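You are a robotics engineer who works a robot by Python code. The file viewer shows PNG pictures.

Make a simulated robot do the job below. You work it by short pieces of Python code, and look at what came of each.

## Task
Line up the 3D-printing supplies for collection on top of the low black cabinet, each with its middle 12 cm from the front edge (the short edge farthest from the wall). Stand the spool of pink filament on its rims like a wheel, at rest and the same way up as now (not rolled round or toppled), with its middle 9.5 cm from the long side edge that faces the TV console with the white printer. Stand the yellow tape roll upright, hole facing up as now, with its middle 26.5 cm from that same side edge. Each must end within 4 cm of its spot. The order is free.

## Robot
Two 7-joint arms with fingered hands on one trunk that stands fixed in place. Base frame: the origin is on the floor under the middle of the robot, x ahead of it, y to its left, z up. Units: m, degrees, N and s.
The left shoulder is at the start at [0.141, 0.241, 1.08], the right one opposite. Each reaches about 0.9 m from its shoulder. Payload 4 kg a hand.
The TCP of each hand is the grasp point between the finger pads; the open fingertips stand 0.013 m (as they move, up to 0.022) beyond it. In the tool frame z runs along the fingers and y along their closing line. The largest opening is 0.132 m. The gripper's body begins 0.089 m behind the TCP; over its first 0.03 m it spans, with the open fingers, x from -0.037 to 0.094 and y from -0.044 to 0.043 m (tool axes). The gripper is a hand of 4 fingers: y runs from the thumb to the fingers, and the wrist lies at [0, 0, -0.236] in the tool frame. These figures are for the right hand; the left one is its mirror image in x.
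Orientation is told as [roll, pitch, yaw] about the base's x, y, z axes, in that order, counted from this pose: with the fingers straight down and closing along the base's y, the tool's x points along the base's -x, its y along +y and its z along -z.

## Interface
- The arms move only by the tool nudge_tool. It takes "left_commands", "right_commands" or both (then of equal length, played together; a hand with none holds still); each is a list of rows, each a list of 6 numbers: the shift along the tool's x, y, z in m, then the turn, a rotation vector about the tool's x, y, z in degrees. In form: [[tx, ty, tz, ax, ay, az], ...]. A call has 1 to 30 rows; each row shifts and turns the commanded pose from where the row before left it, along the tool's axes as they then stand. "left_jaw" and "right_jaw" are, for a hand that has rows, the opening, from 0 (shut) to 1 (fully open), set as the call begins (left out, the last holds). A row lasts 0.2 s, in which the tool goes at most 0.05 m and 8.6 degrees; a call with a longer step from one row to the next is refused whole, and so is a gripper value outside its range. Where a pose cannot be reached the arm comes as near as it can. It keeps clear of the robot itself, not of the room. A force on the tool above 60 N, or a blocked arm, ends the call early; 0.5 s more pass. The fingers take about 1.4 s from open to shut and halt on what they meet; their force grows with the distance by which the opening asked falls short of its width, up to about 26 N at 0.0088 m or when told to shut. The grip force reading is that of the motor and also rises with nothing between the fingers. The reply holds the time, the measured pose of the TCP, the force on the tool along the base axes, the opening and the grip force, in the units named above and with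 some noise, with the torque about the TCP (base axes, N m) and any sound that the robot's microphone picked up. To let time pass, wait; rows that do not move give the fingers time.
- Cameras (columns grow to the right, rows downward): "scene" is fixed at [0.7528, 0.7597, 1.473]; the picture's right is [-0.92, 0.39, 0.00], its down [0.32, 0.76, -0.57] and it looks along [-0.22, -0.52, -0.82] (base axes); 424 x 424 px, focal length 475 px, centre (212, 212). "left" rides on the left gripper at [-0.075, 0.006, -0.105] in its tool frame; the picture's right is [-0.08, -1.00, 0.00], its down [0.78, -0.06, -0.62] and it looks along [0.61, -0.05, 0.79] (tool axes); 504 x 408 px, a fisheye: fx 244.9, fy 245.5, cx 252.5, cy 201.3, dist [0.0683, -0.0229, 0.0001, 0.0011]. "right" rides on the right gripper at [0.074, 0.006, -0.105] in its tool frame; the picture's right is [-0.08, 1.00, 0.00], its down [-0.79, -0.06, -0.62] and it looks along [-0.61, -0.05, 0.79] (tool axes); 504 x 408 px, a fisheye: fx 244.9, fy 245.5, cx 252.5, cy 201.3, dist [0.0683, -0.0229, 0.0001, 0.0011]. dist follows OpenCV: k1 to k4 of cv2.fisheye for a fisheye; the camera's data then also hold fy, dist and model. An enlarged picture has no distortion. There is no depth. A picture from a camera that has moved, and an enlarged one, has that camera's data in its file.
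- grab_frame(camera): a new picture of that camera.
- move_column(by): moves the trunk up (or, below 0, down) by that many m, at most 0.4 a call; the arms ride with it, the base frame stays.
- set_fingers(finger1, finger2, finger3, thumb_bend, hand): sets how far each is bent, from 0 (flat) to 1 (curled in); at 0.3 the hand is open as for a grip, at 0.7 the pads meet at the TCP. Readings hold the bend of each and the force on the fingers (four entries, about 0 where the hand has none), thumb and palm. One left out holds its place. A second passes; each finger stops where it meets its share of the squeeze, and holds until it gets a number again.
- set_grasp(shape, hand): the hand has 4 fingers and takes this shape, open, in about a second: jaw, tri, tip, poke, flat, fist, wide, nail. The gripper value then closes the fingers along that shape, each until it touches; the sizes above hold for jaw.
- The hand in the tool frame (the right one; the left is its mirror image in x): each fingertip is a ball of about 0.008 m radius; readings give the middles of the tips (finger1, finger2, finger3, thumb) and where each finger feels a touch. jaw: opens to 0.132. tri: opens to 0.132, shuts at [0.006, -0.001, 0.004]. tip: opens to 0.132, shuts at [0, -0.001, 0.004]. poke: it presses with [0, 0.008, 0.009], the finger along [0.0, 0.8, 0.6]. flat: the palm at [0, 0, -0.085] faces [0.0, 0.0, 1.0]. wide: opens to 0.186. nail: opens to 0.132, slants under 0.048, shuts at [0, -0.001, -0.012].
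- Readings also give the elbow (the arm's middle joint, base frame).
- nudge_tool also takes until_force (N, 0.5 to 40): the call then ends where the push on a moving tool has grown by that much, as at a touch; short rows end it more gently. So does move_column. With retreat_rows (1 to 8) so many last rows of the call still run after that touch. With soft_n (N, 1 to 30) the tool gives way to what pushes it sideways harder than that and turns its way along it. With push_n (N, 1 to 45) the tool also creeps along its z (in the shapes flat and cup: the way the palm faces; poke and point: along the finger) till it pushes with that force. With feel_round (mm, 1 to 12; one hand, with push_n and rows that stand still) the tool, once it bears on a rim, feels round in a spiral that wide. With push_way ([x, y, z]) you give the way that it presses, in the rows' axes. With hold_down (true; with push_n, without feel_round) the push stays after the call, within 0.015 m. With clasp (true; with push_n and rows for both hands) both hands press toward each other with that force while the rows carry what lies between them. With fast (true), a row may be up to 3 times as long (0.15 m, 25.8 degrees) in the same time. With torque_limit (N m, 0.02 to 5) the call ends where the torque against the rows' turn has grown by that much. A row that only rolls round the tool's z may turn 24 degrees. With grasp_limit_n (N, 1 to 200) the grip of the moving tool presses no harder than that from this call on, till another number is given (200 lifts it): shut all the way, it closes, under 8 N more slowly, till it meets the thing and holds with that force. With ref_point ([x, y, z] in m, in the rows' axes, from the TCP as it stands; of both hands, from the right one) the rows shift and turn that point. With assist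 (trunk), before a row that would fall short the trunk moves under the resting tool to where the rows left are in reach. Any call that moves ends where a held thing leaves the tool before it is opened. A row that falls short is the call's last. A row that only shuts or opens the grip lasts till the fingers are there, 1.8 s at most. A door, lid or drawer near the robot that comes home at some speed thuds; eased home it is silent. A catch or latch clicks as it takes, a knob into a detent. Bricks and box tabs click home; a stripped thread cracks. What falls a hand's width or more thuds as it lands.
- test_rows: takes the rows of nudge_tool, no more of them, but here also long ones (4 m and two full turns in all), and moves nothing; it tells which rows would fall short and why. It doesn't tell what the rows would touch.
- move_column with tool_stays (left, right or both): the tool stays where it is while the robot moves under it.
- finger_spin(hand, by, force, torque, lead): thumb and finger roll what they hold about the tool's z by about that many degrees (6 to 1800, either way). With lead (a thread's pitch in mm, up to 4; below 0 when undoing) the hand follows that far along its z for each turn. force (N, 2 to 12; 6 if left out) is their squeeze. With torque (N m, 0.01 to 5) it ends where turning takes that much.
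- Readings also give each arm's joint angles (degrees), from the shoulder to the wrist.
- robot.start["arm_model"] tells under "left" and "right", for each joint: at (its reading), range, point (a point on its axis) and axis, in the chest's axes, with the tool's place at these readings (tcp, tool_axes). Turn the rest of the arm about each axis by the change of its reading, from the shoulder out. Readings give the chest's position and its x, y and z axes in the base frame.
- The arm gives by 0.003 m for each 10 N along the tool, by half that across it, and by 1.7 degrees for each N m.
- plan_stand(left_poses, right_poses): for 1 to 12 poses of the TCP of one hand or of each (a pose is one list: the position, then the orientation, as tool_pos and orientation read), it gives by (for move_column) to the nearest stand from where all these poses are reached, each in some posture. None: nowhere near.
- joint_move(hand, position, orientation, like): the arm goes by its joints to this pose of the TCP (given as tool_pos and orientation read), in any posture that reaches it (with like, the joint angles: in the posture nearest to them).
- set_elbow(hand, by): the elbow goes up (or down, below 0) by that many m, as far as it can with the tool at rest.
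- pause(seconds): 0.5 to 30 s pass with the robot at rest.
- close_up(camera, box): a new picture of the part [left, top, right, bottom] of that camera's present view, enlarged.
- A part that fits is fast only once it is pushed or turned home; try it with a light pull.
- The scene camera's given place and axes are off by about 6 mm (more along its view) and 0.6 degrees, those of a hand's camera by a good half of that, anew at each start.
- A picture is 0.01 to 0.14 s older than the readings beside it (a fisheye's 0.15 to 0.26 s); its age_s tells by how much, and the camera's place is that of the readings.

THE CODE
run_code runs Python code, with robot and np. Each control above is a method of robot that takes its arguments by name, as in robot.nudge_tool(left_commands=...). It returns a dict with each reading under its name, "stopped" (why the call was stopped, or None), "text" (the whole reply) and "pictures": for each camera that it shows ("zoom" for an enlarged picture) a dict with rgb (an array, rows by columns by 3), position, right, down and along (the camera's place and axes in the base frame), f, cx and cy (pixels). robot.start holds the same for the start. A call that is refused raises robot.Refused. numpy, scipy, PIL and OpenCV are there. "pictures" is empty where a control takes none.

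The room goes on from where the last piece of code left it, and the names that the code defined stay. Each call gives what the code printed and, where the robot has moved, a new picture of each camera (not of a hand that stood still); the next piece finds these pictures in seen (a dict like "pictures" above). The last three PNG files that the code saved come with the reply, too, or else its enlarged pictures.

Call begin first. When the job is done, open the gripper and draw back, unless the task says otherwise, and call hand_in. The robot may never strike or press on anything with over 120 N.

Request:
begin()

```text
The code runs in /workdir/runs/start0.
time: 0.0
left_tool_pos: [0.3264, 0.4165, 0.9052]
left_orientation: [-0.1, 0.1, 0.0]
left_ft_force: [-0.3, 0.1, -1.4]
left_torque: [0.03, 0.02, 0.0]
left_grip_width: 0.132
left_grip_force: 0.1
left_shape: jaw
left_bend: [0.3, 0.3, 0.3, 0.3]
left_finger forces: [0.0, 0.0, 0.0, 0.0, 0.0, 0.0]
left_fingertips: [[-0.0234, 0.0739, 0.0052], [-0.0002, 0.0734, 0.0053], [0.0232, 0.074, 0.0055], [0.0002, -0.0762, 0.0047]]
left_joint angles: [169.6, -13.1, -57.7, 143.8, 53.2, -42.5, -6.5]
left_elbow: [0.3331, 0.1894, 1.3597]
right_tool_pos: [0.5298, 0.0476, 0.9683]
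right_orientation: [0.0, 0.0, 0.0]
right_ft_force: [0.0, 0.0, -0.4]
right_torque: [-0.02, 0.04, 0.0]
right_grip_width: 0.132
right_grip_force: 0.1
right_shape: jaw
right_bend: [0.3, 0.3, 0.3, 0.3]
right_finger forces: [0.0, 0.1, 0.0, 0.0, 0.0, 0.0]
right_fingertips: [[0.0227, 0.0743, 0.0055], [-0.0002, 0.0741, 0.005], [-0.0232, 0.0747, 0.0046], [0.0, -0.0747, 0.0045]]
right_joint angles: [160.3, -2.5, 52.0, 92.7, -33.6, -62.5, -27.9]
right_elbow: [0.3754, -0.2025, 1.326]
trunk travel left (down, up): [-0.098, 0.253]
chest position: [0.1219, 0.0003, 1.0883]
chest axes: [[0.9352, 0.0, -0.3541], [0.0, 1.0, 0.0], [0.3541, 0.0, 0.9352]]
at 0 s; pictures: scene, right, left
```

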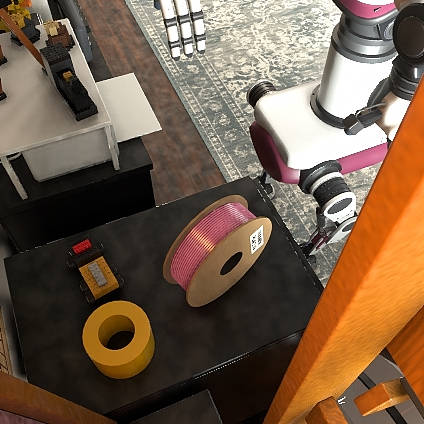

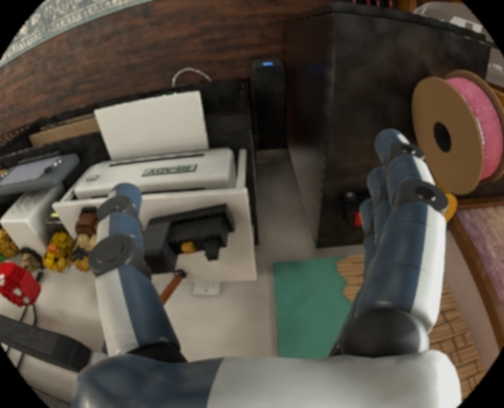

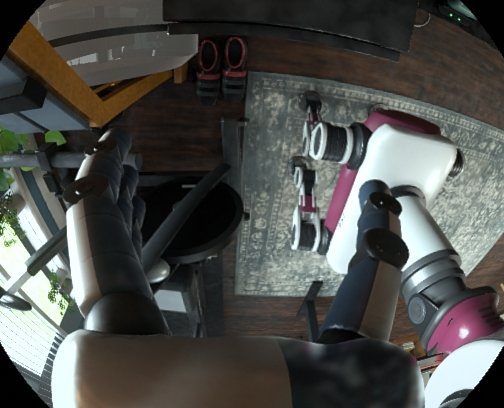

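```python
import json
print(robot.start.keys())
for k,v in robot.start['pictures'].items():
    print(k,{a:(b if a!='rgb' else b.shape) for a,b in v.items()})
print(json.dumps(robot.start['arm_model'],default=str))
z=robot.close_up(camera='scene',box=[0,130,340,424])
print({a:(b if a!='rgb' else b.shape) for a,b in z['pictures']['zoom'].items()})
z2=robot.close_up(camera='right',box=[270,0,504,260])
print({a:(b if a!='rgb' else b.shape) for a,b in z2['pictures']['zoom'].items()})
```

```text
dict_keys(['stopped', 'text', 'time', 'left_tool_pos', 'left_orientation', 'left_ft_force', 'left_torque', 'left_grip_width', 'left_grip_force', 'left_shape', 'left_bend', 'left_finger forces', 'left_fingertips', 'left_joint angles', 'left_elbow', 'right_tool_pos', 'right_orientation', 'right_ft_force', 'right_torque', 'right_grip_width', 'right_grip_force', 'right_shape', 'right_bend', 'right_finger forces', 'right_fingertips', 'right_joint angles', 'right_elbow', 'trunk travel left (down, up)', 'chest position', 'chest axes', 'pictures', 'arm_model'])
scene {'position': array([0.7528, 0.7597, 1.473 ]), 'right': array([-0.9197,  0.3925,  0.    ]), 'down': array([ 0.3234,  0.7577, -0.5668]), 'along': array([-0.2225, -0.5214, -0.8238]), 'f': 474.6, 'cx': 212.0, 'cy': 212.0, 'age_s': 0.073, 'rgb': (424, 424, 3)}
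right {'position': array([0.4547, 0.0546, 1.0717]), 'right': array([ 7.68e-02,  9.97e-01, -7.00e-04]), 'down': array([ 0.7849, -0.06  ,  0.6167]), 'along': array([ 0.6148, -0.048 , -0.7872]), 'f': 244.9, 'cx': 252.5, 'cy': 201.3, 'fy': 245.5, 'dist': array([ 0.0683, -0.0229,  0.0001,  0.0011]), 'model': 'fisheye', 'age_s': 0.224, 'rgb': (408, 504, 3)}
left {'position': array([0.4026, 0.4219, 1.0083]), 'right': array([ 0.0779, -0.997 ,  0.0018]), 'down': array([-0.7838, -0.0602,  0.618 ]), 'along': array([-0.6161, -0.0495, -0.7861]), 'f': 244.9, 'cx': 252.5, 'cy': 201.3, 'fy': 245.5, 'dist': array([ 0.0683, -0.0229,  0.0001,  0.0011]), 'model': 'fisheye', 'age_s': 0.169, 'rgb': (408, 504, 3)}
{"left": {"at": [169.6, -13.11, -57.73, 143.81, 53.22, -42.46, -6.52], "range": [[-66.0, 170.0], [-23.0, 147.0], [-147.0, 147.0], [2.0, 144.0], [-164.0, 164.0], [-115.0, 115.0], [-172.0, 172.0]], "point": [[0.02, 0.1702, 0.0], [0.02, 0.2412, 0.0], [0.0381, 0.2178, 0.0986], [0.0974, 0.1884, 0.3316], [0.1334, 0.2724, 0.2782], [0.174, 0.4165, 0.1234], [0.1934, 0.4164, 0.0719]], "axis": [[0.0, -1.0, 0.0], [-0.9836, 0.0, 0.1806], [-0.1759, 0.2269, -0.9579], [-0.8097, 0.52, 0.2719], [-0.1886, -0.6693, 0.7187], [0.9299, 0.1136, 0.3498], [-0.3523, 0.0018, 0.9359]], "slides": [false, false, false, false, false, false, false], "tcp": [0.2573, 0.4161, -0.0978], "tool_axes": [[-0.9359, -0.0001, -0.3523], [0.0006, 1.0, -0.0017], [0.3523, -0.0018, -0.9359]]}, "right": {"at": [160.25, -2.52, 51.96, 92.72, -33.58, -62.49, -27.92], "range": [[-66.0, 170.0], [-23.0, 147.0], [-147.0, 147.0], [2.0, 144.0], [-164.0, 164.0], [-115.0, 115.0], [-172.0, 172.0]], "point": [[0.02, -0.1702, 0.0], [0.02, -0.2412, 0.0], [0.0548, -0.2367, 0.0968], [0.1531, -0.2022, 0.3154], [0.2201, -0.1202, 0.3147], [0.339, 0.0486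, 0.2533], [0.3584, 0.0486, 0.2018]], "axis": [[0.0, -1.0, 0.0], [0.9412, 0.0, -0.3379], [0.3375, 0.0439, 0.9403], [-0.7504, 0.6156, 0.2406], [0.5516, 0.7839, -0.2852], [0.8266, -0.4679, 0.3128], [0.3539, 0.0, -0.9353]], "slides": [false, false, false, false, false, false, false], "tcp": [0.4226, 0.0486, 0.0322], "tool_axes": [[-0.9353, -0.0005, -0.3539], [-0.0004, 1.0, -0.0002], [0.3539, 0.0, -0.9353]]}}
{'position': array([0.7528, 0.7597, 1.473 ]), 'right': array([-0.9197,  0.3925,  0.    ]), 'down': array([ 0.3234,  0.7577, -0.5668]), 'along': array([-0.2225, -0.5214, -0.8238]), 'f': 591.9, 'cx': 264.4, 'cy': 159.6, 'age_s': 0.073, 'rgb': (424, 424, 3)}
{'position': array([0.4547, 0.0546, 1.0717]), 'right': array([ 7.68e-02,  9.97e-01, -7.00e-04]), 'down': array([ 0.7849, -0.06  ,  0.6167]), 'along': array([ 0.6148, -0.048 , -0.7872]), 'f': 201.4, 'cx': 72.0, 'cy': 431.6, 'age_s': 0.224, 'rgb': (504, 504, 3)}
at 0 s; pictures: 002_zoom.png, 003_zoom.png
```

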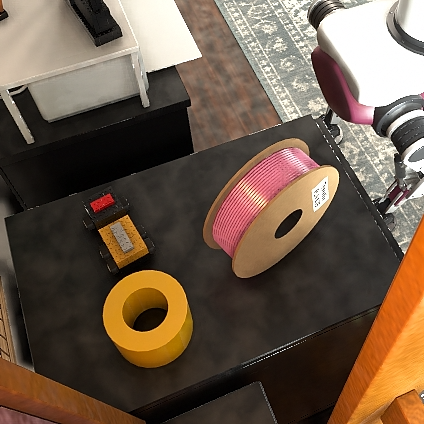

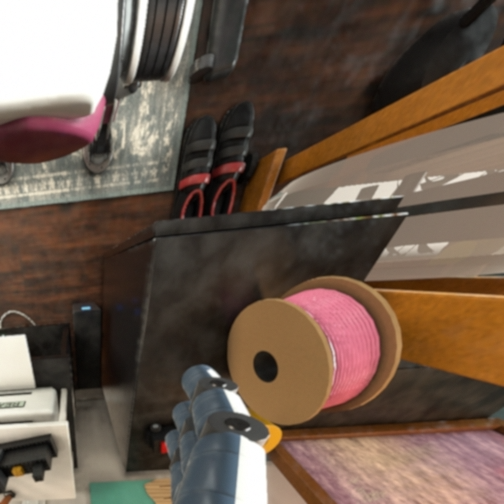

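```python
import cv2
from PIL import Image, ImageDraw
from scipy.spatial.transform import Rotation as Rot
def ray(c,u,v):
    if c.get('model')=='fisheye':
        K=np.array([[c['f'],0,c['cx']],[0,c['fy'],c['cy']],[0,0,1.]])
        x=(u-c['cx'])/c['f']; y=(v-c['cy'])/c['fy']; td=np.hypot(x,y); th=td; k=c['dist']
        for _ in range(30):
            th=td/(1+k[0]*th**2+k[1]*th**4+k[2]*th**6+k[3]*th**8)
        d=np.array([x/td*np.sin(th),y/td*np.sin(th),np.cos(th)])
    else:
        d=np.array([(u-c['cx'])/c['f'],(v-c['cy'])/c['f'],1.])
    w=d[0]*np.array(c['right'])+d[1]*np.array(c['down'])+d[2]*np.array(c['along'])
    return np.array(c['position']),w/np.linalg.norm(w)
def proj(c,P):
    P=np.atleast_2d(P)-np.array(c['position'])
    x=P@np.array(c['right']);y=P@np.array(c['down']);z=P@np.array(c['along'])
    if c.get('model')=='fisheye':
        r=np.hypot(x,y)+1e-12; th=np.arctan2(r,z);k=c['dist']
        td=th*(1+k[0]*th**2+k[1]*th**4+k[2]*th**6+k[3]*th**8)
        return np.stack([c['cx']+c['f']*td*x/r,c['cy']+c['fy']*td*y/r],1)
    return np.stack([c['cx']+c['f']*x/z,c['cy']+c['f']*y/z],1)
def tri(*rs):
    A=np.zeros((3,3));b=np.zeros(3)
    for o,d in rs:
        M=np.eye(3)-np.outer(d,d);A+=M;b+=M@o
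    P=np.linalg.solve(A,b)
    return P,[float(np.linalg.norm((np.eye(3)-np.outer(d,d))@(P-o))) for o,d in rs]
def onz(c,u,v,z):
    o,d=ray(c,u,v);return o+d*(z-o[2])/d[2]
def show(c,name,s=2,gamma=0.7,pts=None,grid=True,crop=None,step=50):
    im=(255*(c['rgb']/255.)**gamma).astype(np.uint8)
    x0=y0=0
    if crop: x0,y0=crop[:2]; im=im[crop[1]:crop[3],crop[0]:crop[2]]
    I=Image.fromarray(im).resize((int(im.shape[1]*s),int(im.shape[0]*s)),Image.BICUBIC)
    D=ImageDraw.Draw(I)
    if grid:
        for u in range(0,c['rgb'].shape[1],step):
            D.line([((u-x0+.5)*s,0),((u-x0+.5)*s,8)],fill='cyan');D.text(((u-x0)*s+2,8),str(u),fill='cyan')
            for v in range(0,c['rgb'].shape[0],step):
                X=(u-x0+.5)*s;Y=(v-y0+.5)*s
                D.ellipse([X-1,Y-1,X+1,Y+1],fill='cyan')
        for v in range(0,c['rgb'].shape[0],step):
            D.text((2,(v-y0)*s),str(v),fill='cyan')
    if pts is not None:
        for u,v in proj(c,pts):
            X=(u-x0+.5)*s;Y=(v-y0+.5)*s
            D.ellipse([X-1.3,Y-1.3,X+1.3,Y+1.3],fill=(0,255,0))
    I.save(name)
np.set_printoptions(precision=4,suppress=True)
S0=robot.start['pictures']['scene'];R0=robot.start['pictures']['right'];L0=robot.start['pictures']['left']
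ZS=z['pictures']['zoom'];ZR=z2['pictures']['zoom']
show(ZS,'a.png',2.3);show(ZR,'b.png',2);show(L0,'c.png',2)
```

```text
at 0 s; pictures: a.png, b.png, c.png
```

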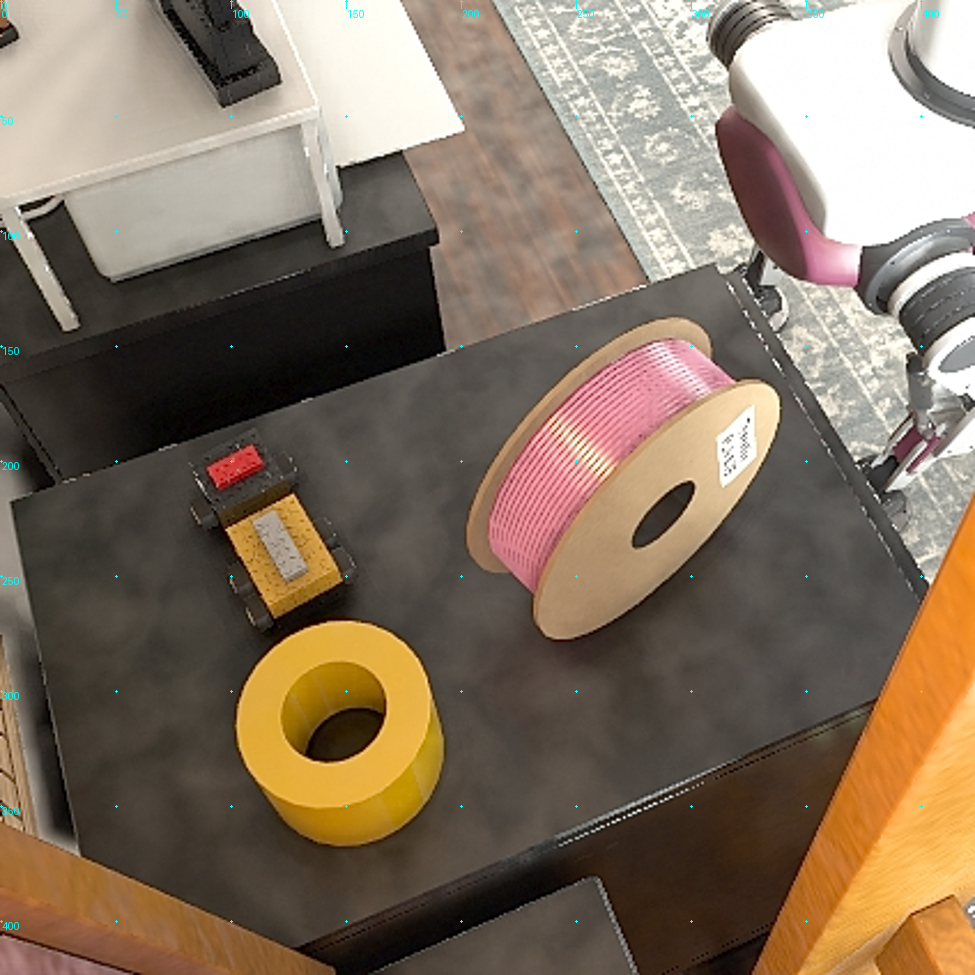

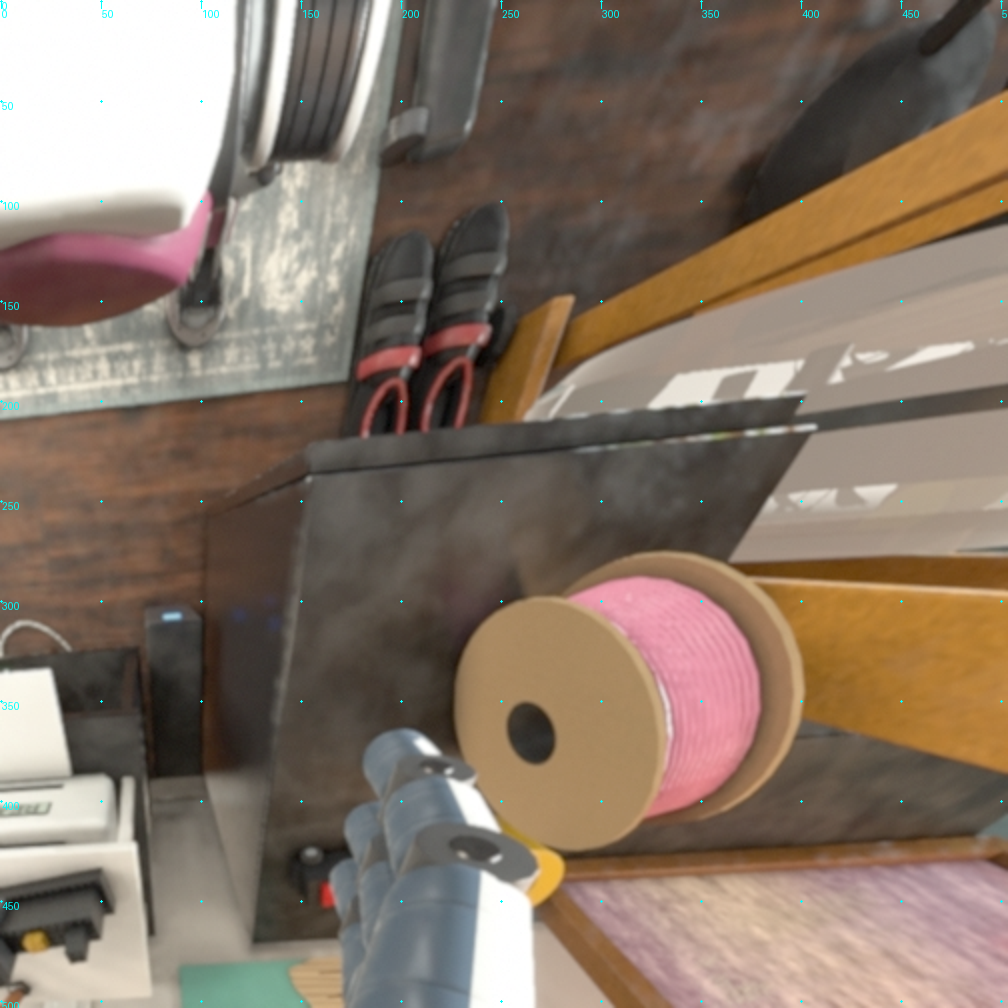

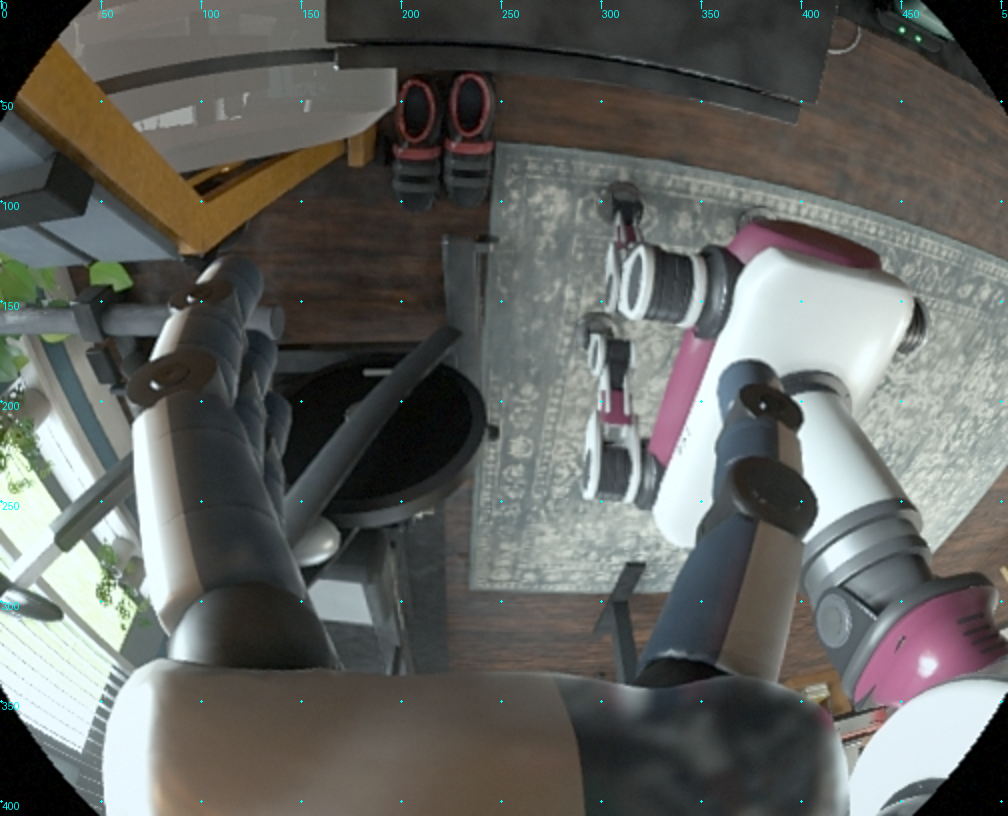

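```python
print('frontR',tri(ray(ZS,310,114.5),ray(ZR,154.5,238),ray(L0,408,51)))
print('frontR',tri(ray(ZR,154.5,238),ray(L0,408,51)))
print('backR',tri(ray(ZS,4,218),ray(ZR,126,470)))
print('frontL',tri(ray(ZR,408,214),ray(L0,163,20)))
print('red',tri(ray(ZS,102,202),ray(ZR,165,447)))
for zz in [0.74,0.76,0.78,0.8]:
    print(zz,onz(ZS,310,114.5,zz),onz(ZS,4,218,zz),onz(ZS,130,412,zz),onz(ZS,378,304,zz))
```

```text
frontR (array([0.4203, 0.1844, 0.6478]), [0.004769782100649344, 0.001705898612180837, 0.004938539414300424])
frontR (array([0.4214, 0.1852, 0.6406]), [0.0005342740764120816, 0.0005342740764119629])
backR (array([0.9506, 0.1839, 0.6515]), [0.0027128321598072318, 0.0027128321598074603])
frontL (array([0.4223, 0.5444, 0.6472]), [0.0018064080221114479, 0.001806408022111377])
red (array([0.7998, 0.2531, 0.7116]), [0.0003679072245040405, 0.00036790722450387784])
0.74 [0.4542 0.2443 0.74  ] [0.9311 0.2437 0.74  ] [0.8383 0.562  0.74  ] [0.5089 0.5607 0.74  ]
0.76 [0.4623 0.2583 0.76  ] [0.9263 0.2578 0.76  ] [0.8359 0.5674 0.76  ] [0.5156 0.5661 0.76  ]
0.78 [0.4705 0.2724 0.78  ] [0.9214 0.2718 0.78  ] [0.8336 0.5728 0.78  ] [0.5222 0.5715 0.78  ]
0.8 [0.4786 0.2865 0.8   ] [0.9165 0.2859 0.8   ] [0.8313 0.5782 0.8   ] [0.5289 0.577  0.8   ]
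at 0 s; pictures: none, as the robot has not moved
```

```python
from scipy.optimize import least_squares
H=0.648
def circ(C,n,R,N=360):
    n=np.array(n,float);n/=np.linalg.norm(n)
    a=np.cross(n,[0,0,1.]) if abs(n[2])<0.9 else np.array([1.,0,0]);a/=np.linalg.norm(a);b=np.cross(n,a)
    t=np.linspace(0,2*np.pi,N,endpoint=False)
    return np.array(C)+R*(np.outer(np.cos(t),a)+np.outer(np.sin(t),b))
def cres(c,P,pts):
    q=proj(c,P);out=[]
    for p in pts:
        d=np.linalg.norm(q-p,axis=1);i=d.argmin()
        t=q[(i+1)%len(q)]-q[i-1];t/=np.linalg.norm(t)
        out.append(t[0]*(p-q[i])[1]-t[1]*(p-q[i])[0])
    return out
f=lambda L,s:(np.array(L,float)+.5)/s-.5
sA=f([(780,408),(750,380),(700,396),(640,440),(580,508),(545,565),(533,612),(560,640),(620,617),(700,546),(760,465)],2.3)
sB=f([(675,317),(712,345),(630,333),(560,385),(500,460),(467,530),(490,571)],2.3)
rB=f([(548,596),(480,628),(455,700),(480,785),(580,850),(645,815),(667,740),(640,660),(600,615)],2)
rA=f([(665,551),(740,572),(790,630),(803,690),(780,765),(715,815),(600,570)],2)
def model(p):
    C=p[:3];n=np.array([np.cos(p[3]),np.sin(p[3]),0]);return circ(C+n*p[5]/2,n,p[4]),circ(C-n*p[5]/2,n,p[4])
def res(p):
    A,B=model(p);return np.array(cres(ZS,A,sA)+cres(ZS,B,sB)+cres(ZR,B,rB)+cres(ZR,A,rA))
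r=least_squares(res,[0.6,0.37,0.75,1.3,0.1,0.07]);sp=r.x;print(sp,np.degrees(sp[3]),np.abs(r.fun).max())
tT=f([(335,620),(237,715),(330,807),(432,700),(265,648),(405,645),(262,778),(408,775)],2.3)
tH=f([(333,662),(281,712),(333,763),(386,710)],2.3)
tB=f([(345,845),(444,745),(415,815),(285,826)],2.3)
def res2(p):
    return np.array(cres(ZS,circ([p[0],p[1],H+p[2]],[0,0,1],p[3]),tT)+cres(ZS,circ([p[0],p[1],H+p[2]],[0,0,1],p[4]),tH)+cres(ZS,circ([p[0],p[1],H],[0,0,1],p[3]),tB))
r=least_squares(res2,[0.8,0.43,0.07,0.055,0.03]);tp=r.x;print(tp,np.abs(r.fun).max())
show(ZS,'a.png',2.3,pts=np.vstack([m[::6] for m in model(sp)]+[circ([tp[0],tp[1],H+tp[2]],[0,0,1],tp[3],60),circ([tp[0],tp[1],H],[0,0,1],tp[3],60)]))
show(S0,'b.png',2.3)
for p in [(84,186),(113,174),(152,247),(114,274)]: print(onz(ZS,*p,0.67))
```

```text
[0.5837 0.3845 0.7518 1.9144 0.0995 0.0597] 109.68465703974195 3.932431126232242
[0.7873 0.4408 0.0729 0.0558 0.03  ] 2.474413044949582
[0.8211 0.1854 0.67  ]
[0.7726 0.1813 0.67  ]
[0.7527 0.3314 0.67  ]
[0.8162 0.3513 0.67  ]
at 0 s; pictures: a.png, b.png
```

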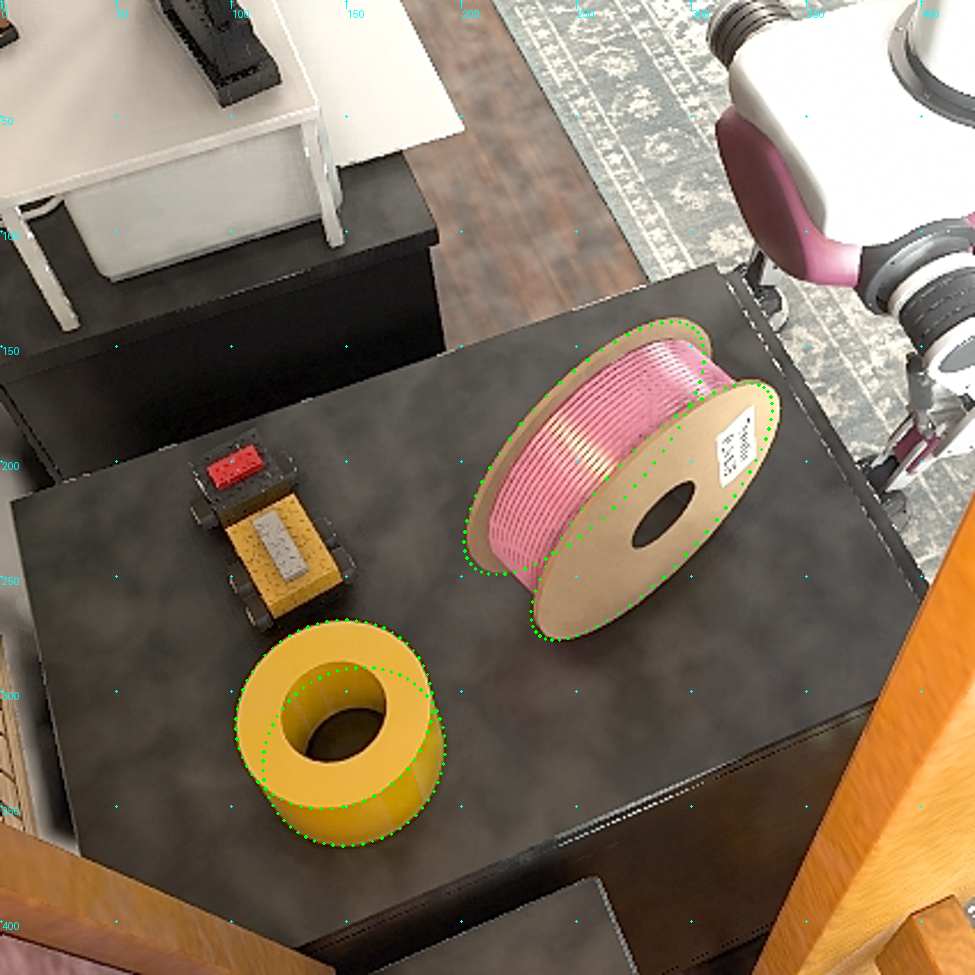

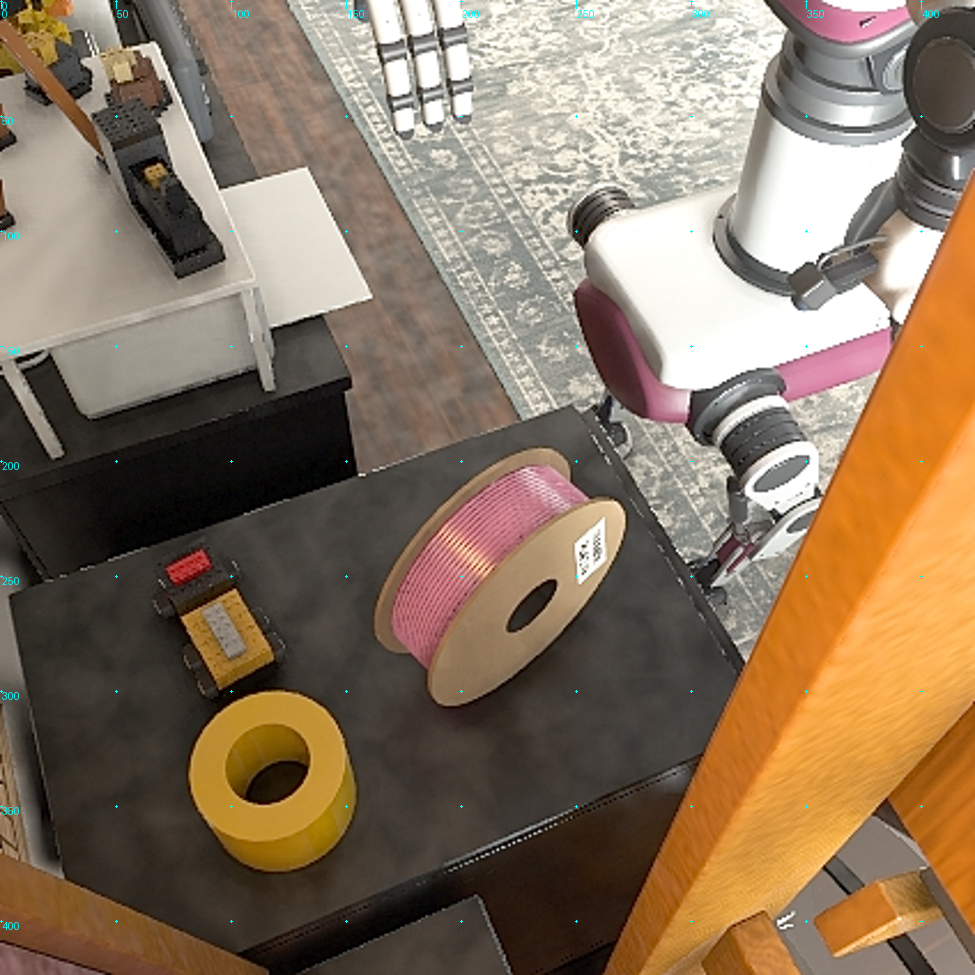

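```python
RB=np.diag([-1.,1,-1])
def Rm(o): return Rot.from_euler('xyz',o,degrees=True).as_matrix()@RB
def Om(R): return Rot.from_matrix(R@RB).as_euler('xyz',degrees=True)
last=robot.start
def brief(r,h):
    print(h,'t',r['time'],'stop',r['stopped'],'pos',r[h+'_tool_pos'],'ori',r[h+'_orientation'],'F',r[h+'_ft_force'],'T',r[h+'_torque'],'w',r[h+'_grip_width'],'gf',r[h+'_grip_force'],'J',r[h+'_joint angles'],'elb',r[h+'_elbow'])
    for l in r['text'].split('\n'):
        if 'sound' in l.lower() or 'short' in l.lower(): print('  ',l)
def mkrows(p0,R0_,p1,R1,step=0.03,ast=6,ease=True):
    p0=np.array(p0,float);p1=np.array(p1,float)
    rv=Rot.from_matrix(R0_.T@R1).as_rotvec()
    n=int(max(1,np.ceil(np.linalg.norm(p1-p0)/step),np.ceil(np.degrees(np.linalg.norm(rv))/ast)))
    if ease and n>=2:
        w=np.array([0.33,0.67]+[1]*(n-2)+[0.67,0.33])
    else: w=np.ones(n)
    w=w/w.sum();rows=[];R=R0_.copy()
    for a in w:
        rows.append(list(map(float,R.T@(p1-p0)*a))+list(map(float,np.degrees(rv*a))))
        R=R@Rot.from_rotvec(rv*a).as_matrix()
    return rows
def rows_to(h,p=None,o=None,**k):
    p0=last[h+'_tool_pos'];o0=last[h+'_orientation']
    return mkrows(p0,Rm(o0),p0 if p is None else p,Rm(o0 if o is None else o),**k)
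def go(h,p=None,o=None,step=0.03,ast=6,ease=True,jaw=None,**kw):
    global last
    rows=rows_to(h,p,o,step=step,ast=ast,ease=ease)
    for i in range(0,len(rows),30):
        a={h+'_commands':rows[i:i+30]}
        if jaw is not None: a[h+'_jaw']=jaw
        last=robot.nudge_tool(**a,**kw);brief(last,h)
        if last['stopped']: break
    return last
def test(h,p=None,o=None):
    r=robot.test_rows(**{h+'_commands':rows_to(h,p,o,step=0.05,ast=8,ease=False)});print(r['text'])
test('right',[0.50,0.10,1.05],[0,-15,35])
for pit in [0,-15,-30]:
    print(pit,robot.plan_stand(left_poses=[[0.787,0.441,0.69,0,pit,0],[0.787,0.441,0.8,0,pit,0],[0.535,0.449,0.69,0,pit,0]])['text'])
print(robot.plan_stand(left_poses=[[0.584,0.385,0.79,0,0,20],[0.584,0.385,0.92,0,0,20],[0.535,0.279,0.79,0,0,20]])['text'])
print(Rm([0,-30,0]))
```

```text
every row is in reach
right fingertips at the last pose, as now bent (base frame): [[0.439, 0.15, 1.039], [0.457, 0.162, 1.045], [0.475, 0.175, 1.05], [0.543, 0.04, 1.045]]
0 by: None
-15 by: None
-30 by: 0.0
by: 0.0
[[-0.866  0.     0.5  ]
 [ 0.     1.     0.   ]
 [-0.5    0.    -0.866]]
at 0 s; pictures: scene
```

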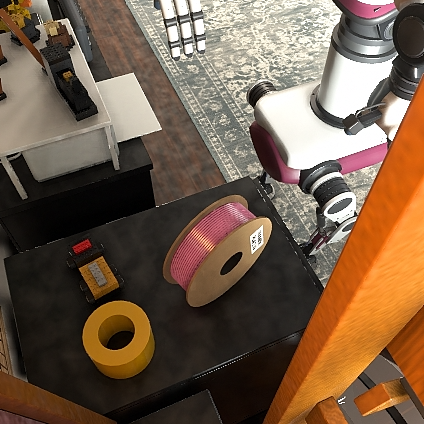

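```python
go('right',[0.50,0.10,1.05],[0,-15,35])
robot.pause(seconds=0.5)
R1=robot.grab_frame(camera='right')['pictures']['right']
show(R1,'a.png',2)
```

```text
right t 2.4 stop None pos [0.4984, 0.1012, 1.0502] ori [-0.2, -15.0, 34.9] F [0.3, 0.0, 0.0] T [0.01, -0.02, 0.01] w 0.132 gf 0.0 J [157.2, 5.2, 76.1, 98.5, -56.5, -68.2, -39.2] elb [0.3859, -0.2433, 1.3241]
at 3 s; pictures: scene, right, a.png
```

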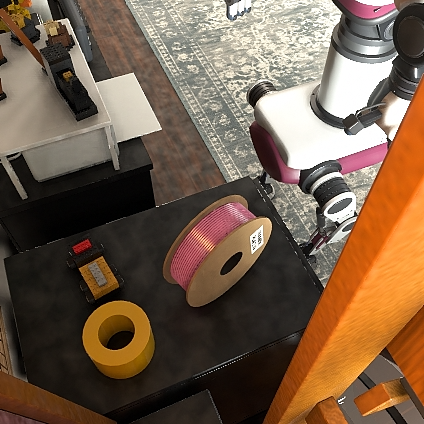

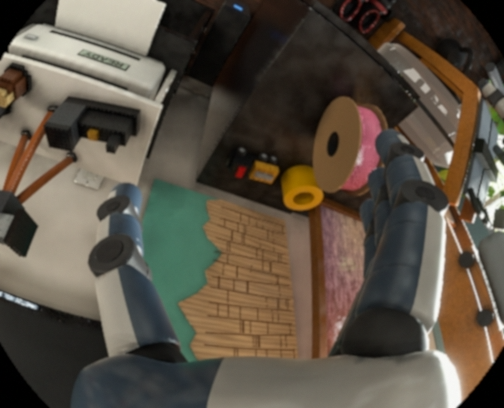

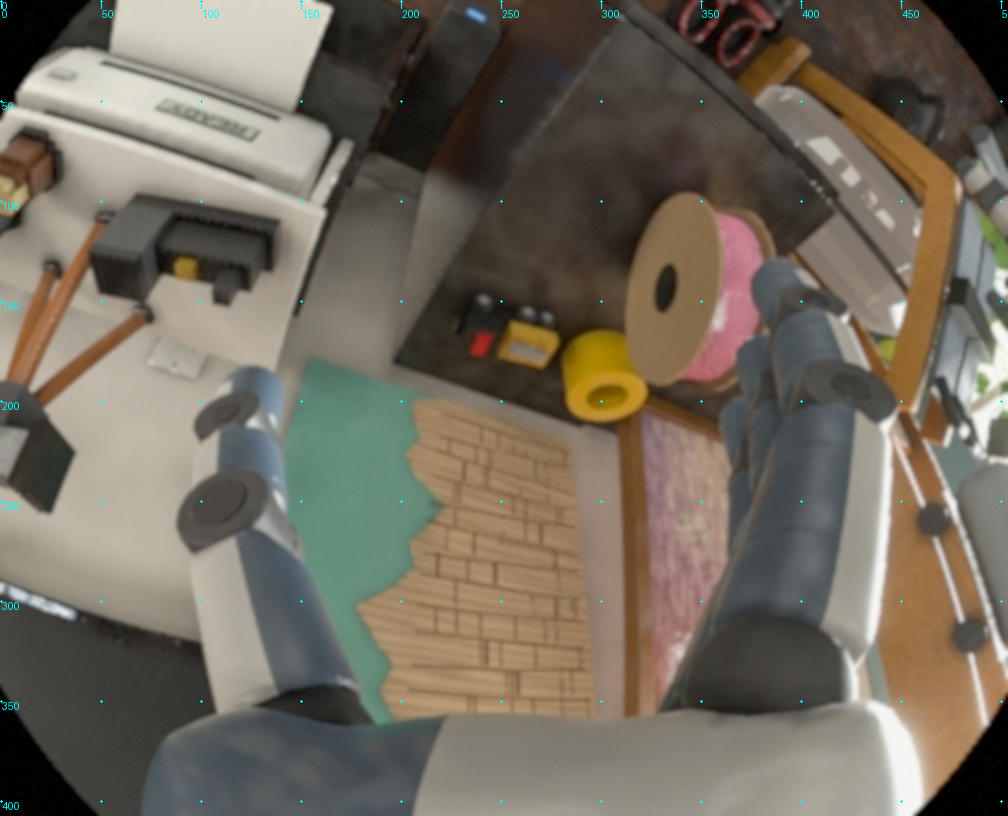

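```python
test('right',[0.52,0.14,1.10],[0,-35,70])
go('right',[0.52,0.14,1.10],[0,-35,70])
robot.pause(seconds=0.5)
R2=robot.grab_frame(camera='right')['pictures']['right']
show(R2,'a.png',2)
```

```text
every row is in reach
right fingertips at the last pose, as now bent (base frame): [[0.445, 0.15, 1.082], [0.452, 0.167, 1.095], [0.458, 0.185, 1.109], [0.592, 0.116, 1.096]]
right t 5.1 stop None pos [0.5198, 0.1387, 1.0993] ori [0.1, -35.3, 70.3] F [-1.2, 0.1, 0.8] T [0.01, 0.0, 0.02] w 0.132 gf 0.0 J [145.9, 15.1, 86.4, 100.5, -64.9, -55.8, -73.1] elb [0.4163, -0.302, 1.2754]
at 6 s; pictures: scene, right, a.png
```

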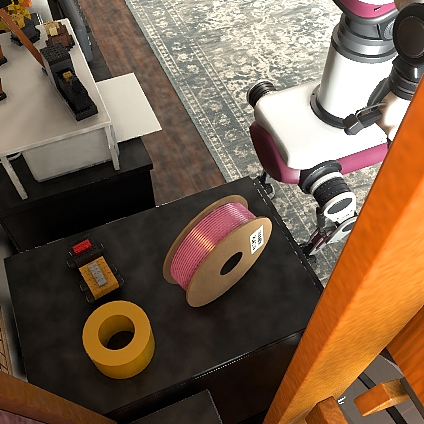

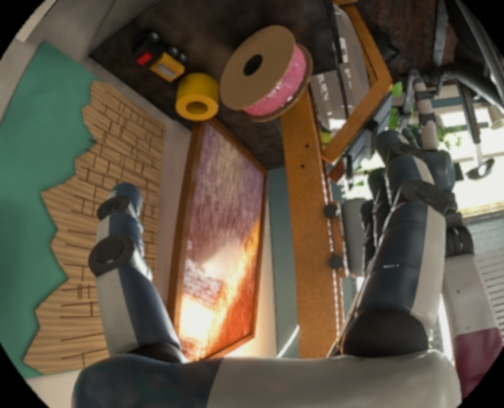

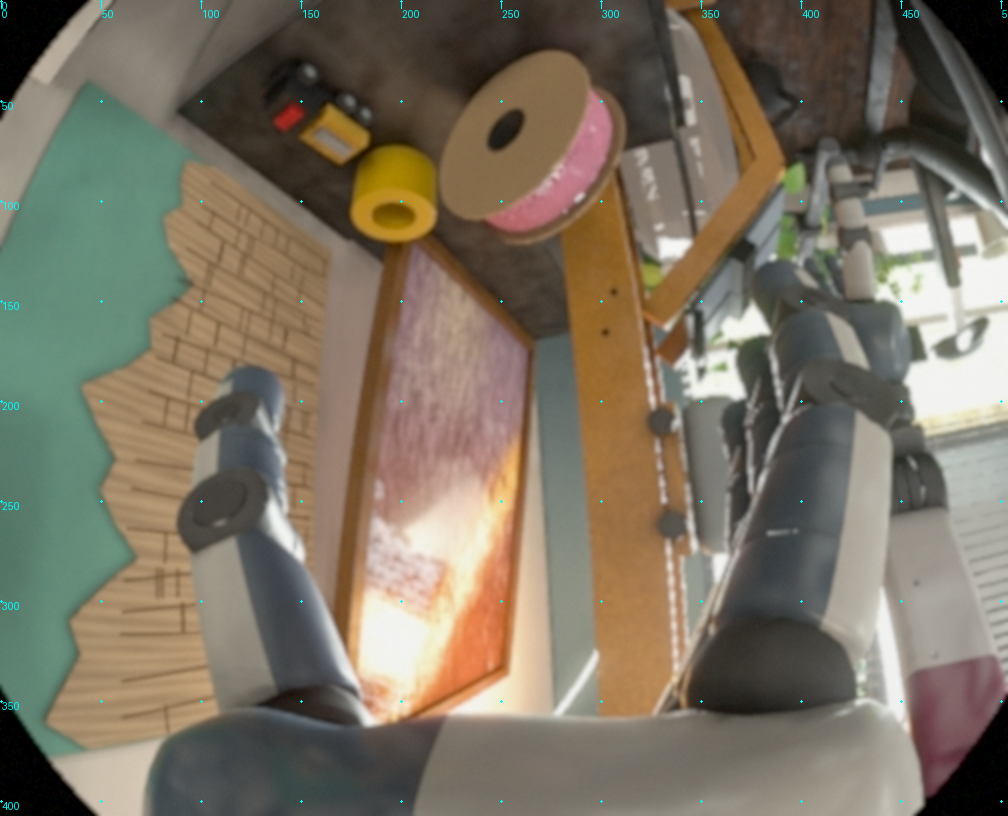

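```python
print('knob1',tri(ray(R1,466,259.5),ray(R2,331,210.5)))
print('knob2',tri(ray(R1,484,317),ray(R2,336,262)))
def plane(c,a,b):
    o,d1=ray(c,*a);_,d2=ray(c,*b);n=np.cross(d1,d2);return o,n/np.linalg.norm(n)
def hit(pl,r):
    o,n=pl;p,d=r;return p+d*((o-p)@n)/(d@n)
pl=plane(S0,(424,73),(265,424))
for p in [(306,90),(322,170),(333,270),(338,340),(281,115),(292,220),(299,340)]: print('post',p,hit(pl,ray(R2,*p)))
pl=plane(S0,(0,375),(115,424))
for p in [(193,125),(177,240),(167,330)]: print('frame',p,hit(pl,ray(R2,*p)))
for p in [(309,215),(312,280),(312,350)]: print('frame',p,hit(pl,ray(R1,*p)))
print('tape',tri(ray(R1,302.5,197),ray(R2,196.5,106),ray(ZS,145,309.5)))
print('hub-',tri(ray(R1,332.5,143.5),ray(R2,252.7,64.5),ray(ZR,265,366)))
print('hub+ray',onz(ZS,288,223,0.748))
print('backR',tri(ray(ZS,4,218),ray(ZR,126,470),ray(R1,196.5,180.5),ray(R2,88.5,55.5)))
```

```text
knob1 (array([0.5147, 0.6244, 1.0027]), [8.898799085110793e-06, 8.89879908545601e-06])
knob2 (array([0.517 , 0.6294, 1.1277]), [0.00018334245373043402, 0.00018334245373016633])
post (306, 90) [0.523  0.5817 0.6589]
post (322, 170) [0.5188 0.5779 0.9126]
post (333, 270) [0.5216 0.5795 1.1453]
post (338, 340) [0.5201 0.5781 1.2992]
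post (281, 115) [0.6239 0.6606 0.6646]
post (292, 220) [0.6237 0.6597 1.0049]
post (299, 340) [0.6265 0.6612 1.3213]
frame (193, 125) [0.8698 0.5343 0.7004]
frame (177, 240) [0.9146 0.5418 1.0457]
frame (167, 330) [0.9533 0.5406 1.2913]
frame (309, 215) [0.8683 0.5366 0.7064]
frame (312, 280) [0.8985 0.5377 0.9115]
frame (312, 350) [0.9281 0.5374 1.1036]
tape (array([0.7896, 0.4415, 0.7231]), [0.0014072322839010912, 0.0009554259338297422, 0.0023450985215654114])
hub- (array([0.5958, 0.3567, 0.7492]), [0.00017803791723963318, 8.48471301769894e-05, 0.00016218278625681316])
hub+ray [0.5688 0.4117 0.748 ]
backR (array([0.9505, 0.1846, 0.6523]), [0.0027003581170923032, 0.0028702255961222107, 0.001048231682821157, 0.0017770641881505824])
at 6 s; pictures: none, as the robot has not moved
```

```python
go('right',[0.50,-0.03,1.02],[0,-10,50])
test('left',[0.36,0.40,0.96],[0,0,10])
test('left',[0.585,0.387,0.93],[0,0,20])
print(last['text'])
```

```text
right t 7.7 stop None pos [0.4998, -0.0311, 1.0214] ori [-0.1, -10.0, 49.8] F [0.1, -0.1, 0.0] T [0.01, -0.02, 0.01] w 0.132 gf 0.1 J [151.3, 26.2, 74.4, 113.0, -59.7, -72.3, -59.9] elb [0.3833, -0.3707, 1.2885]
left hand would fall short: row 1, 2 (row 1: the arm would meet the robot's body; short by 0.014 m and 2.0 degrees; another posture of the arm reaches the last pose; with assist the robot looks for a place from which the rows are in reach)
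left fingertips at the last pose, as now bent (base frame): [[0.372, 0.476, 0.955], [0.349, 0.472, 0.955], [0.326, 0.468, 0.955], [0.375, 0.325, 0.956]]
every row is in reach
left fingertips at the last pose, as now bent (base frame): [[0.583, 0.464, 0.924], [0.561, 0.456, 0.924], [0.54, 0.448, 0.924], [0.613, 0.315, 0.926]]
time: 7.7
left_tool_pos: [0.3264, 0.4166, 0.9051]
left_orientation: [-0.1, 0.1, 0.0]
left_ft_force: [0.4, -0.2, 1.3]
left_torque: [-0.02, 0.0, 0.0]
left_grip_width: 0.132
left_grip_force: 0.0
left_shape: jaw
left_bend: [0.3, 0.3, 0.3, 0.3]
left_finger forces: [0.1, 0.0, 0.0, 0.0, 0.0, 0.0]
left_fingertips: [[-0.0234, 0.0739, 0.0052], [-0.0002, 0.0734, 0.0053], [0.0232, 0.074, 0.0055], [0.0002, -0.0762, 0.0047]]
left_joint angles: [168.7, -12.8, -57.2, 143.7, 53.9, -42.1, -6.7]
left_elbow: [0.3311, 0.1893, 1.367]
right_tool_pos: [0.4998, -0.0311, 1.0214]
right_orientation: [-0.1, -10.0, 49.8]
right_ft_force: [0.1, -0.1, 0.0]
right_torque: [0.01, -0.02, 0.01]
right_grip_width: 0.132
right_grip_force: 0.1
right_shape: jaw
right_bend: [0.3, 0.3, 0.3, 0.3]
right_finger forces: [0.0, 0.0, 0.0, 0.0, 0.0, 0.0]
right_fingertips: [[0.0227, 0.0743, 0.0055], [-0.0002, 0.0741, 0.005], [-0.0232, 0.0747, 0.0046], [0.0, -0.0747, 0.0045]]
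right_joint angles: [151.3, 26.2, 74.4, 113.0, -59.7, -72.3, -59.9]
right_elbow: [0.3833, -0.3707, 1.2885]
right joints allow a turn about the tool's z of: [240.0, -120.0]
trunk travel left (down, up): [-0.098, 0.253]
chest position: [0.1201, 0.0002, 1.0911]
chest axes: [[0.9382, 0.0, -0.3461], [0.0, 1.0, -0.0001], [0.3461, 0.0001, 0.9382]]
at 8 s; pictures: scene, right
```

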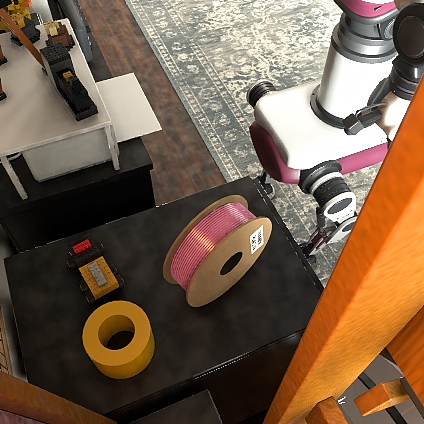

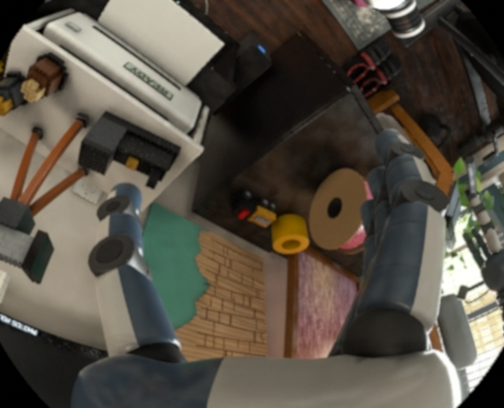

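```python
go('left',[0.45,0.40,0.92],[0,0,10])
if not last['stopped'] and last['left_elbow'][1]<0.45:
    go('left',[0.585,0.387,0.92],[0,0,20])
robot.pause(seconds=0.5)
L1=robot.grab_frame(camera='left')['pictures']['left']
R3=robot.grab_frame(camera='right')['pictures']['right']
sp2=np.array([0.585,0.387,0.749,np.radians(110),0.1,0.064])
show(L1,'a.png',2,pts=np.vstack([m[::6] for m in model(sp2)]))
```

```text
left t 9.6 stop None pos [0.4519, 0.4011, 0.9176] ori [-0.3, -0.1, 10.1] F [-0.5, -0.7, -0.9] T [-0.02, -0.01, -0.04] w 0.132 gf 0.1 J [166.2, -16.4, -46.4, 125.5, 48.5, -50.3, 28.0] elb [0.3506, 0.1686, 1.3415]
left t 11.4 stop None pos [0.5859, 0.3849, 0.9214] ori [0.5, 0.3, 19.9] F [-0.2, 0.7, 0.1] T [0.0, 0.01, 0.0] w 0.132 gf 0.1 J [154.8, -15.7, -43.2, 99.2, 45.9, -60.3, 57.1] elb [0.3989, 0.1717, 1.2969]
at 12 s; pictures: scene, left, a.png
```

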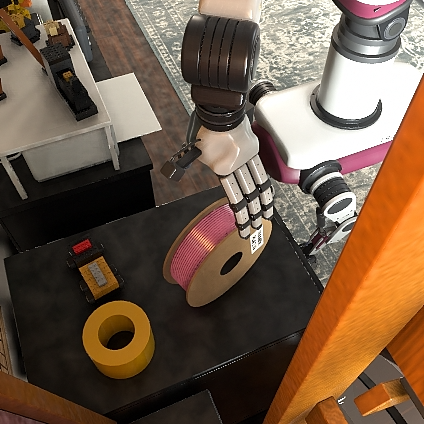

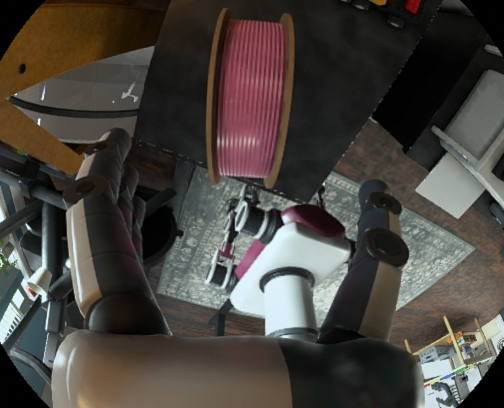

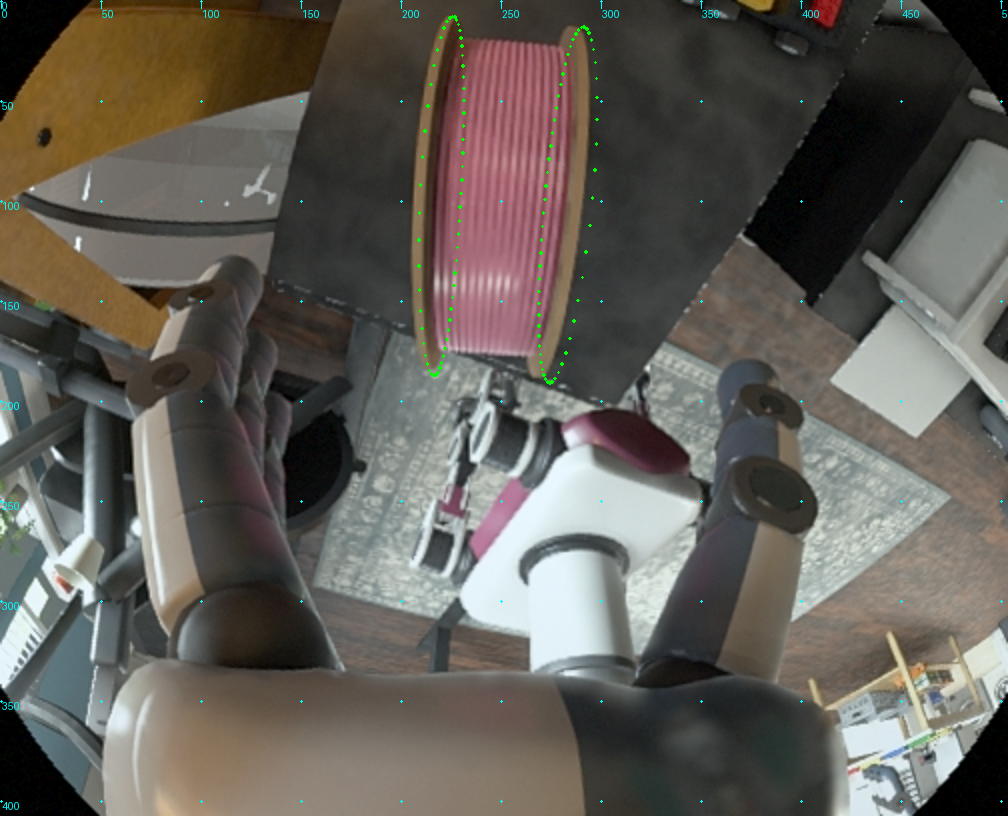

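```python
go('left',[0.585,0.388,0.86],[0,0,19.5],step=0.02)
go('left',[0.585,0.388,0.792],[0,0,19.5],step=0.01,until_force=5)
robot.pause(seconds=0.5)
z=robot.close_up(camera='scene',box=[130,130,310,310])
z=robot.close_up(camera='right',box=[270,120,420,270])
print(last['left_finger forces'])
```

```text
left t 13.5 stop None pos [0.5859, 0.3897, 0.8616] ori [0.0, -0.1, 19.5] F [-0.1, 0.6, 0.1] T [-0.04, -0.02, 0.0] w 0.132 gf 0.0 J [150.2, -12.7, -39.9, 100.9, 49.9, -52.2, 53.2] elb [0.4181, 0.1832, 1.2789]
left t 16.9 stop None pos [0.5837, 0.3881, 0.7918] ori [0.1, -0.2, 19.5] F [-0.2, 0.5, -0.3] T [-0.01, -0.02, 0.0] w 0.132 gf 0.0 J [144.1, -10.3, -36.2, 101.3, 55.2, -44.4, 49.6] elb [0.4449, 0.1968, 1.2382]
[0.1, 0.1, 0.1, 0.0, 0.1, 0.0]
at 17 s; pictures: scene, left, 032_zoom.png, 033_zoom.png
```

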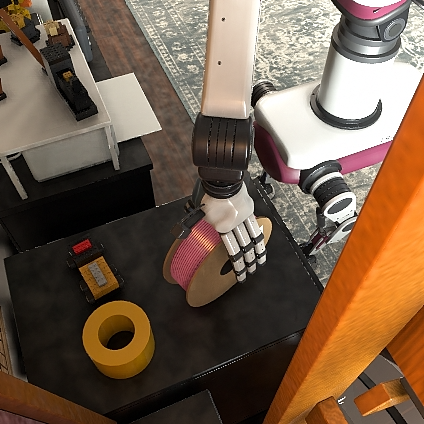

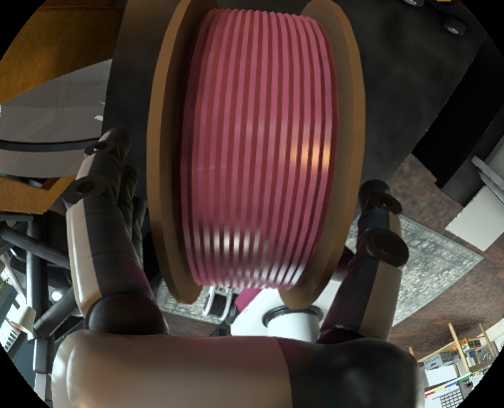

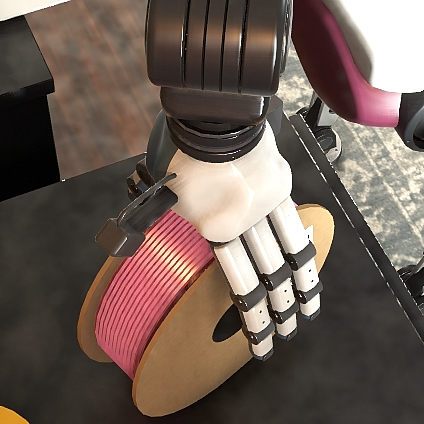

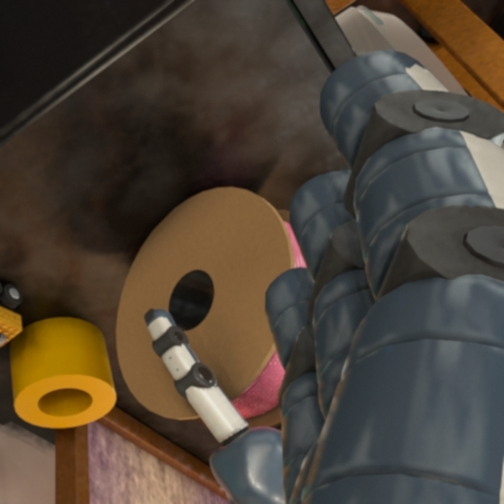

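```python
Z=[[0,0,0,0,0,0]]
go('left',[0.585,0.388,0.798],[0,0,19.5],step=0.01)
last=robot.nudge_tool(left_commands=Z*4,left_jaw=0.62);print(last['text'].split('right_tool_pos')[0])
```

```text
left t 18.1 stop None pos [0.5844, 0.3877, 0.7971] ori [0.1, -0.2, 19.5] F [-0.1, -0.7, 0.0] T [0.03, 0.01, 0.0] w 0.132 gf 0.0 J [144.5, -10.5, -36.6, 101.0, 54.7, -45.2, 50.2] elb [0.438, 0.1942, 1.2428]
time: 20.3
left_tool_pos: [0.5843, 0.3877, 0.7973]
left_orientation: [0.1, -0.2, 19.5]
left_ft_force: [0.3, -0.4, 0.0]
left_mean force: [-0.09, -0.03, -0.06]
left_torque: [-0.03, -0.03, 0.01]
left_grip_width: 0.0816
left_grip_force: 0.1
left_shape: jaw
left_bend: [0.45, 0.45, 0.45, 0.45]
left_finger forces: [0.1, 0.0, 0.0, 0.0, 0.0, 0.1]
left_fingertips: [[-0.0232, 0.0491, 0.0053], [-0.0003, 0.0493, 0.0053], [0.0232, 0.0494, 0.0047], [0.0007, -0.0499, 0.0044]]
left_joint angles: [144.6, -10.5, -36.6, 101.0, 54.7, -45.2, 50.1]
left_elbow: [0.438, 0.1942, 1.2428]
at 20 s; pictures: scene, left
```

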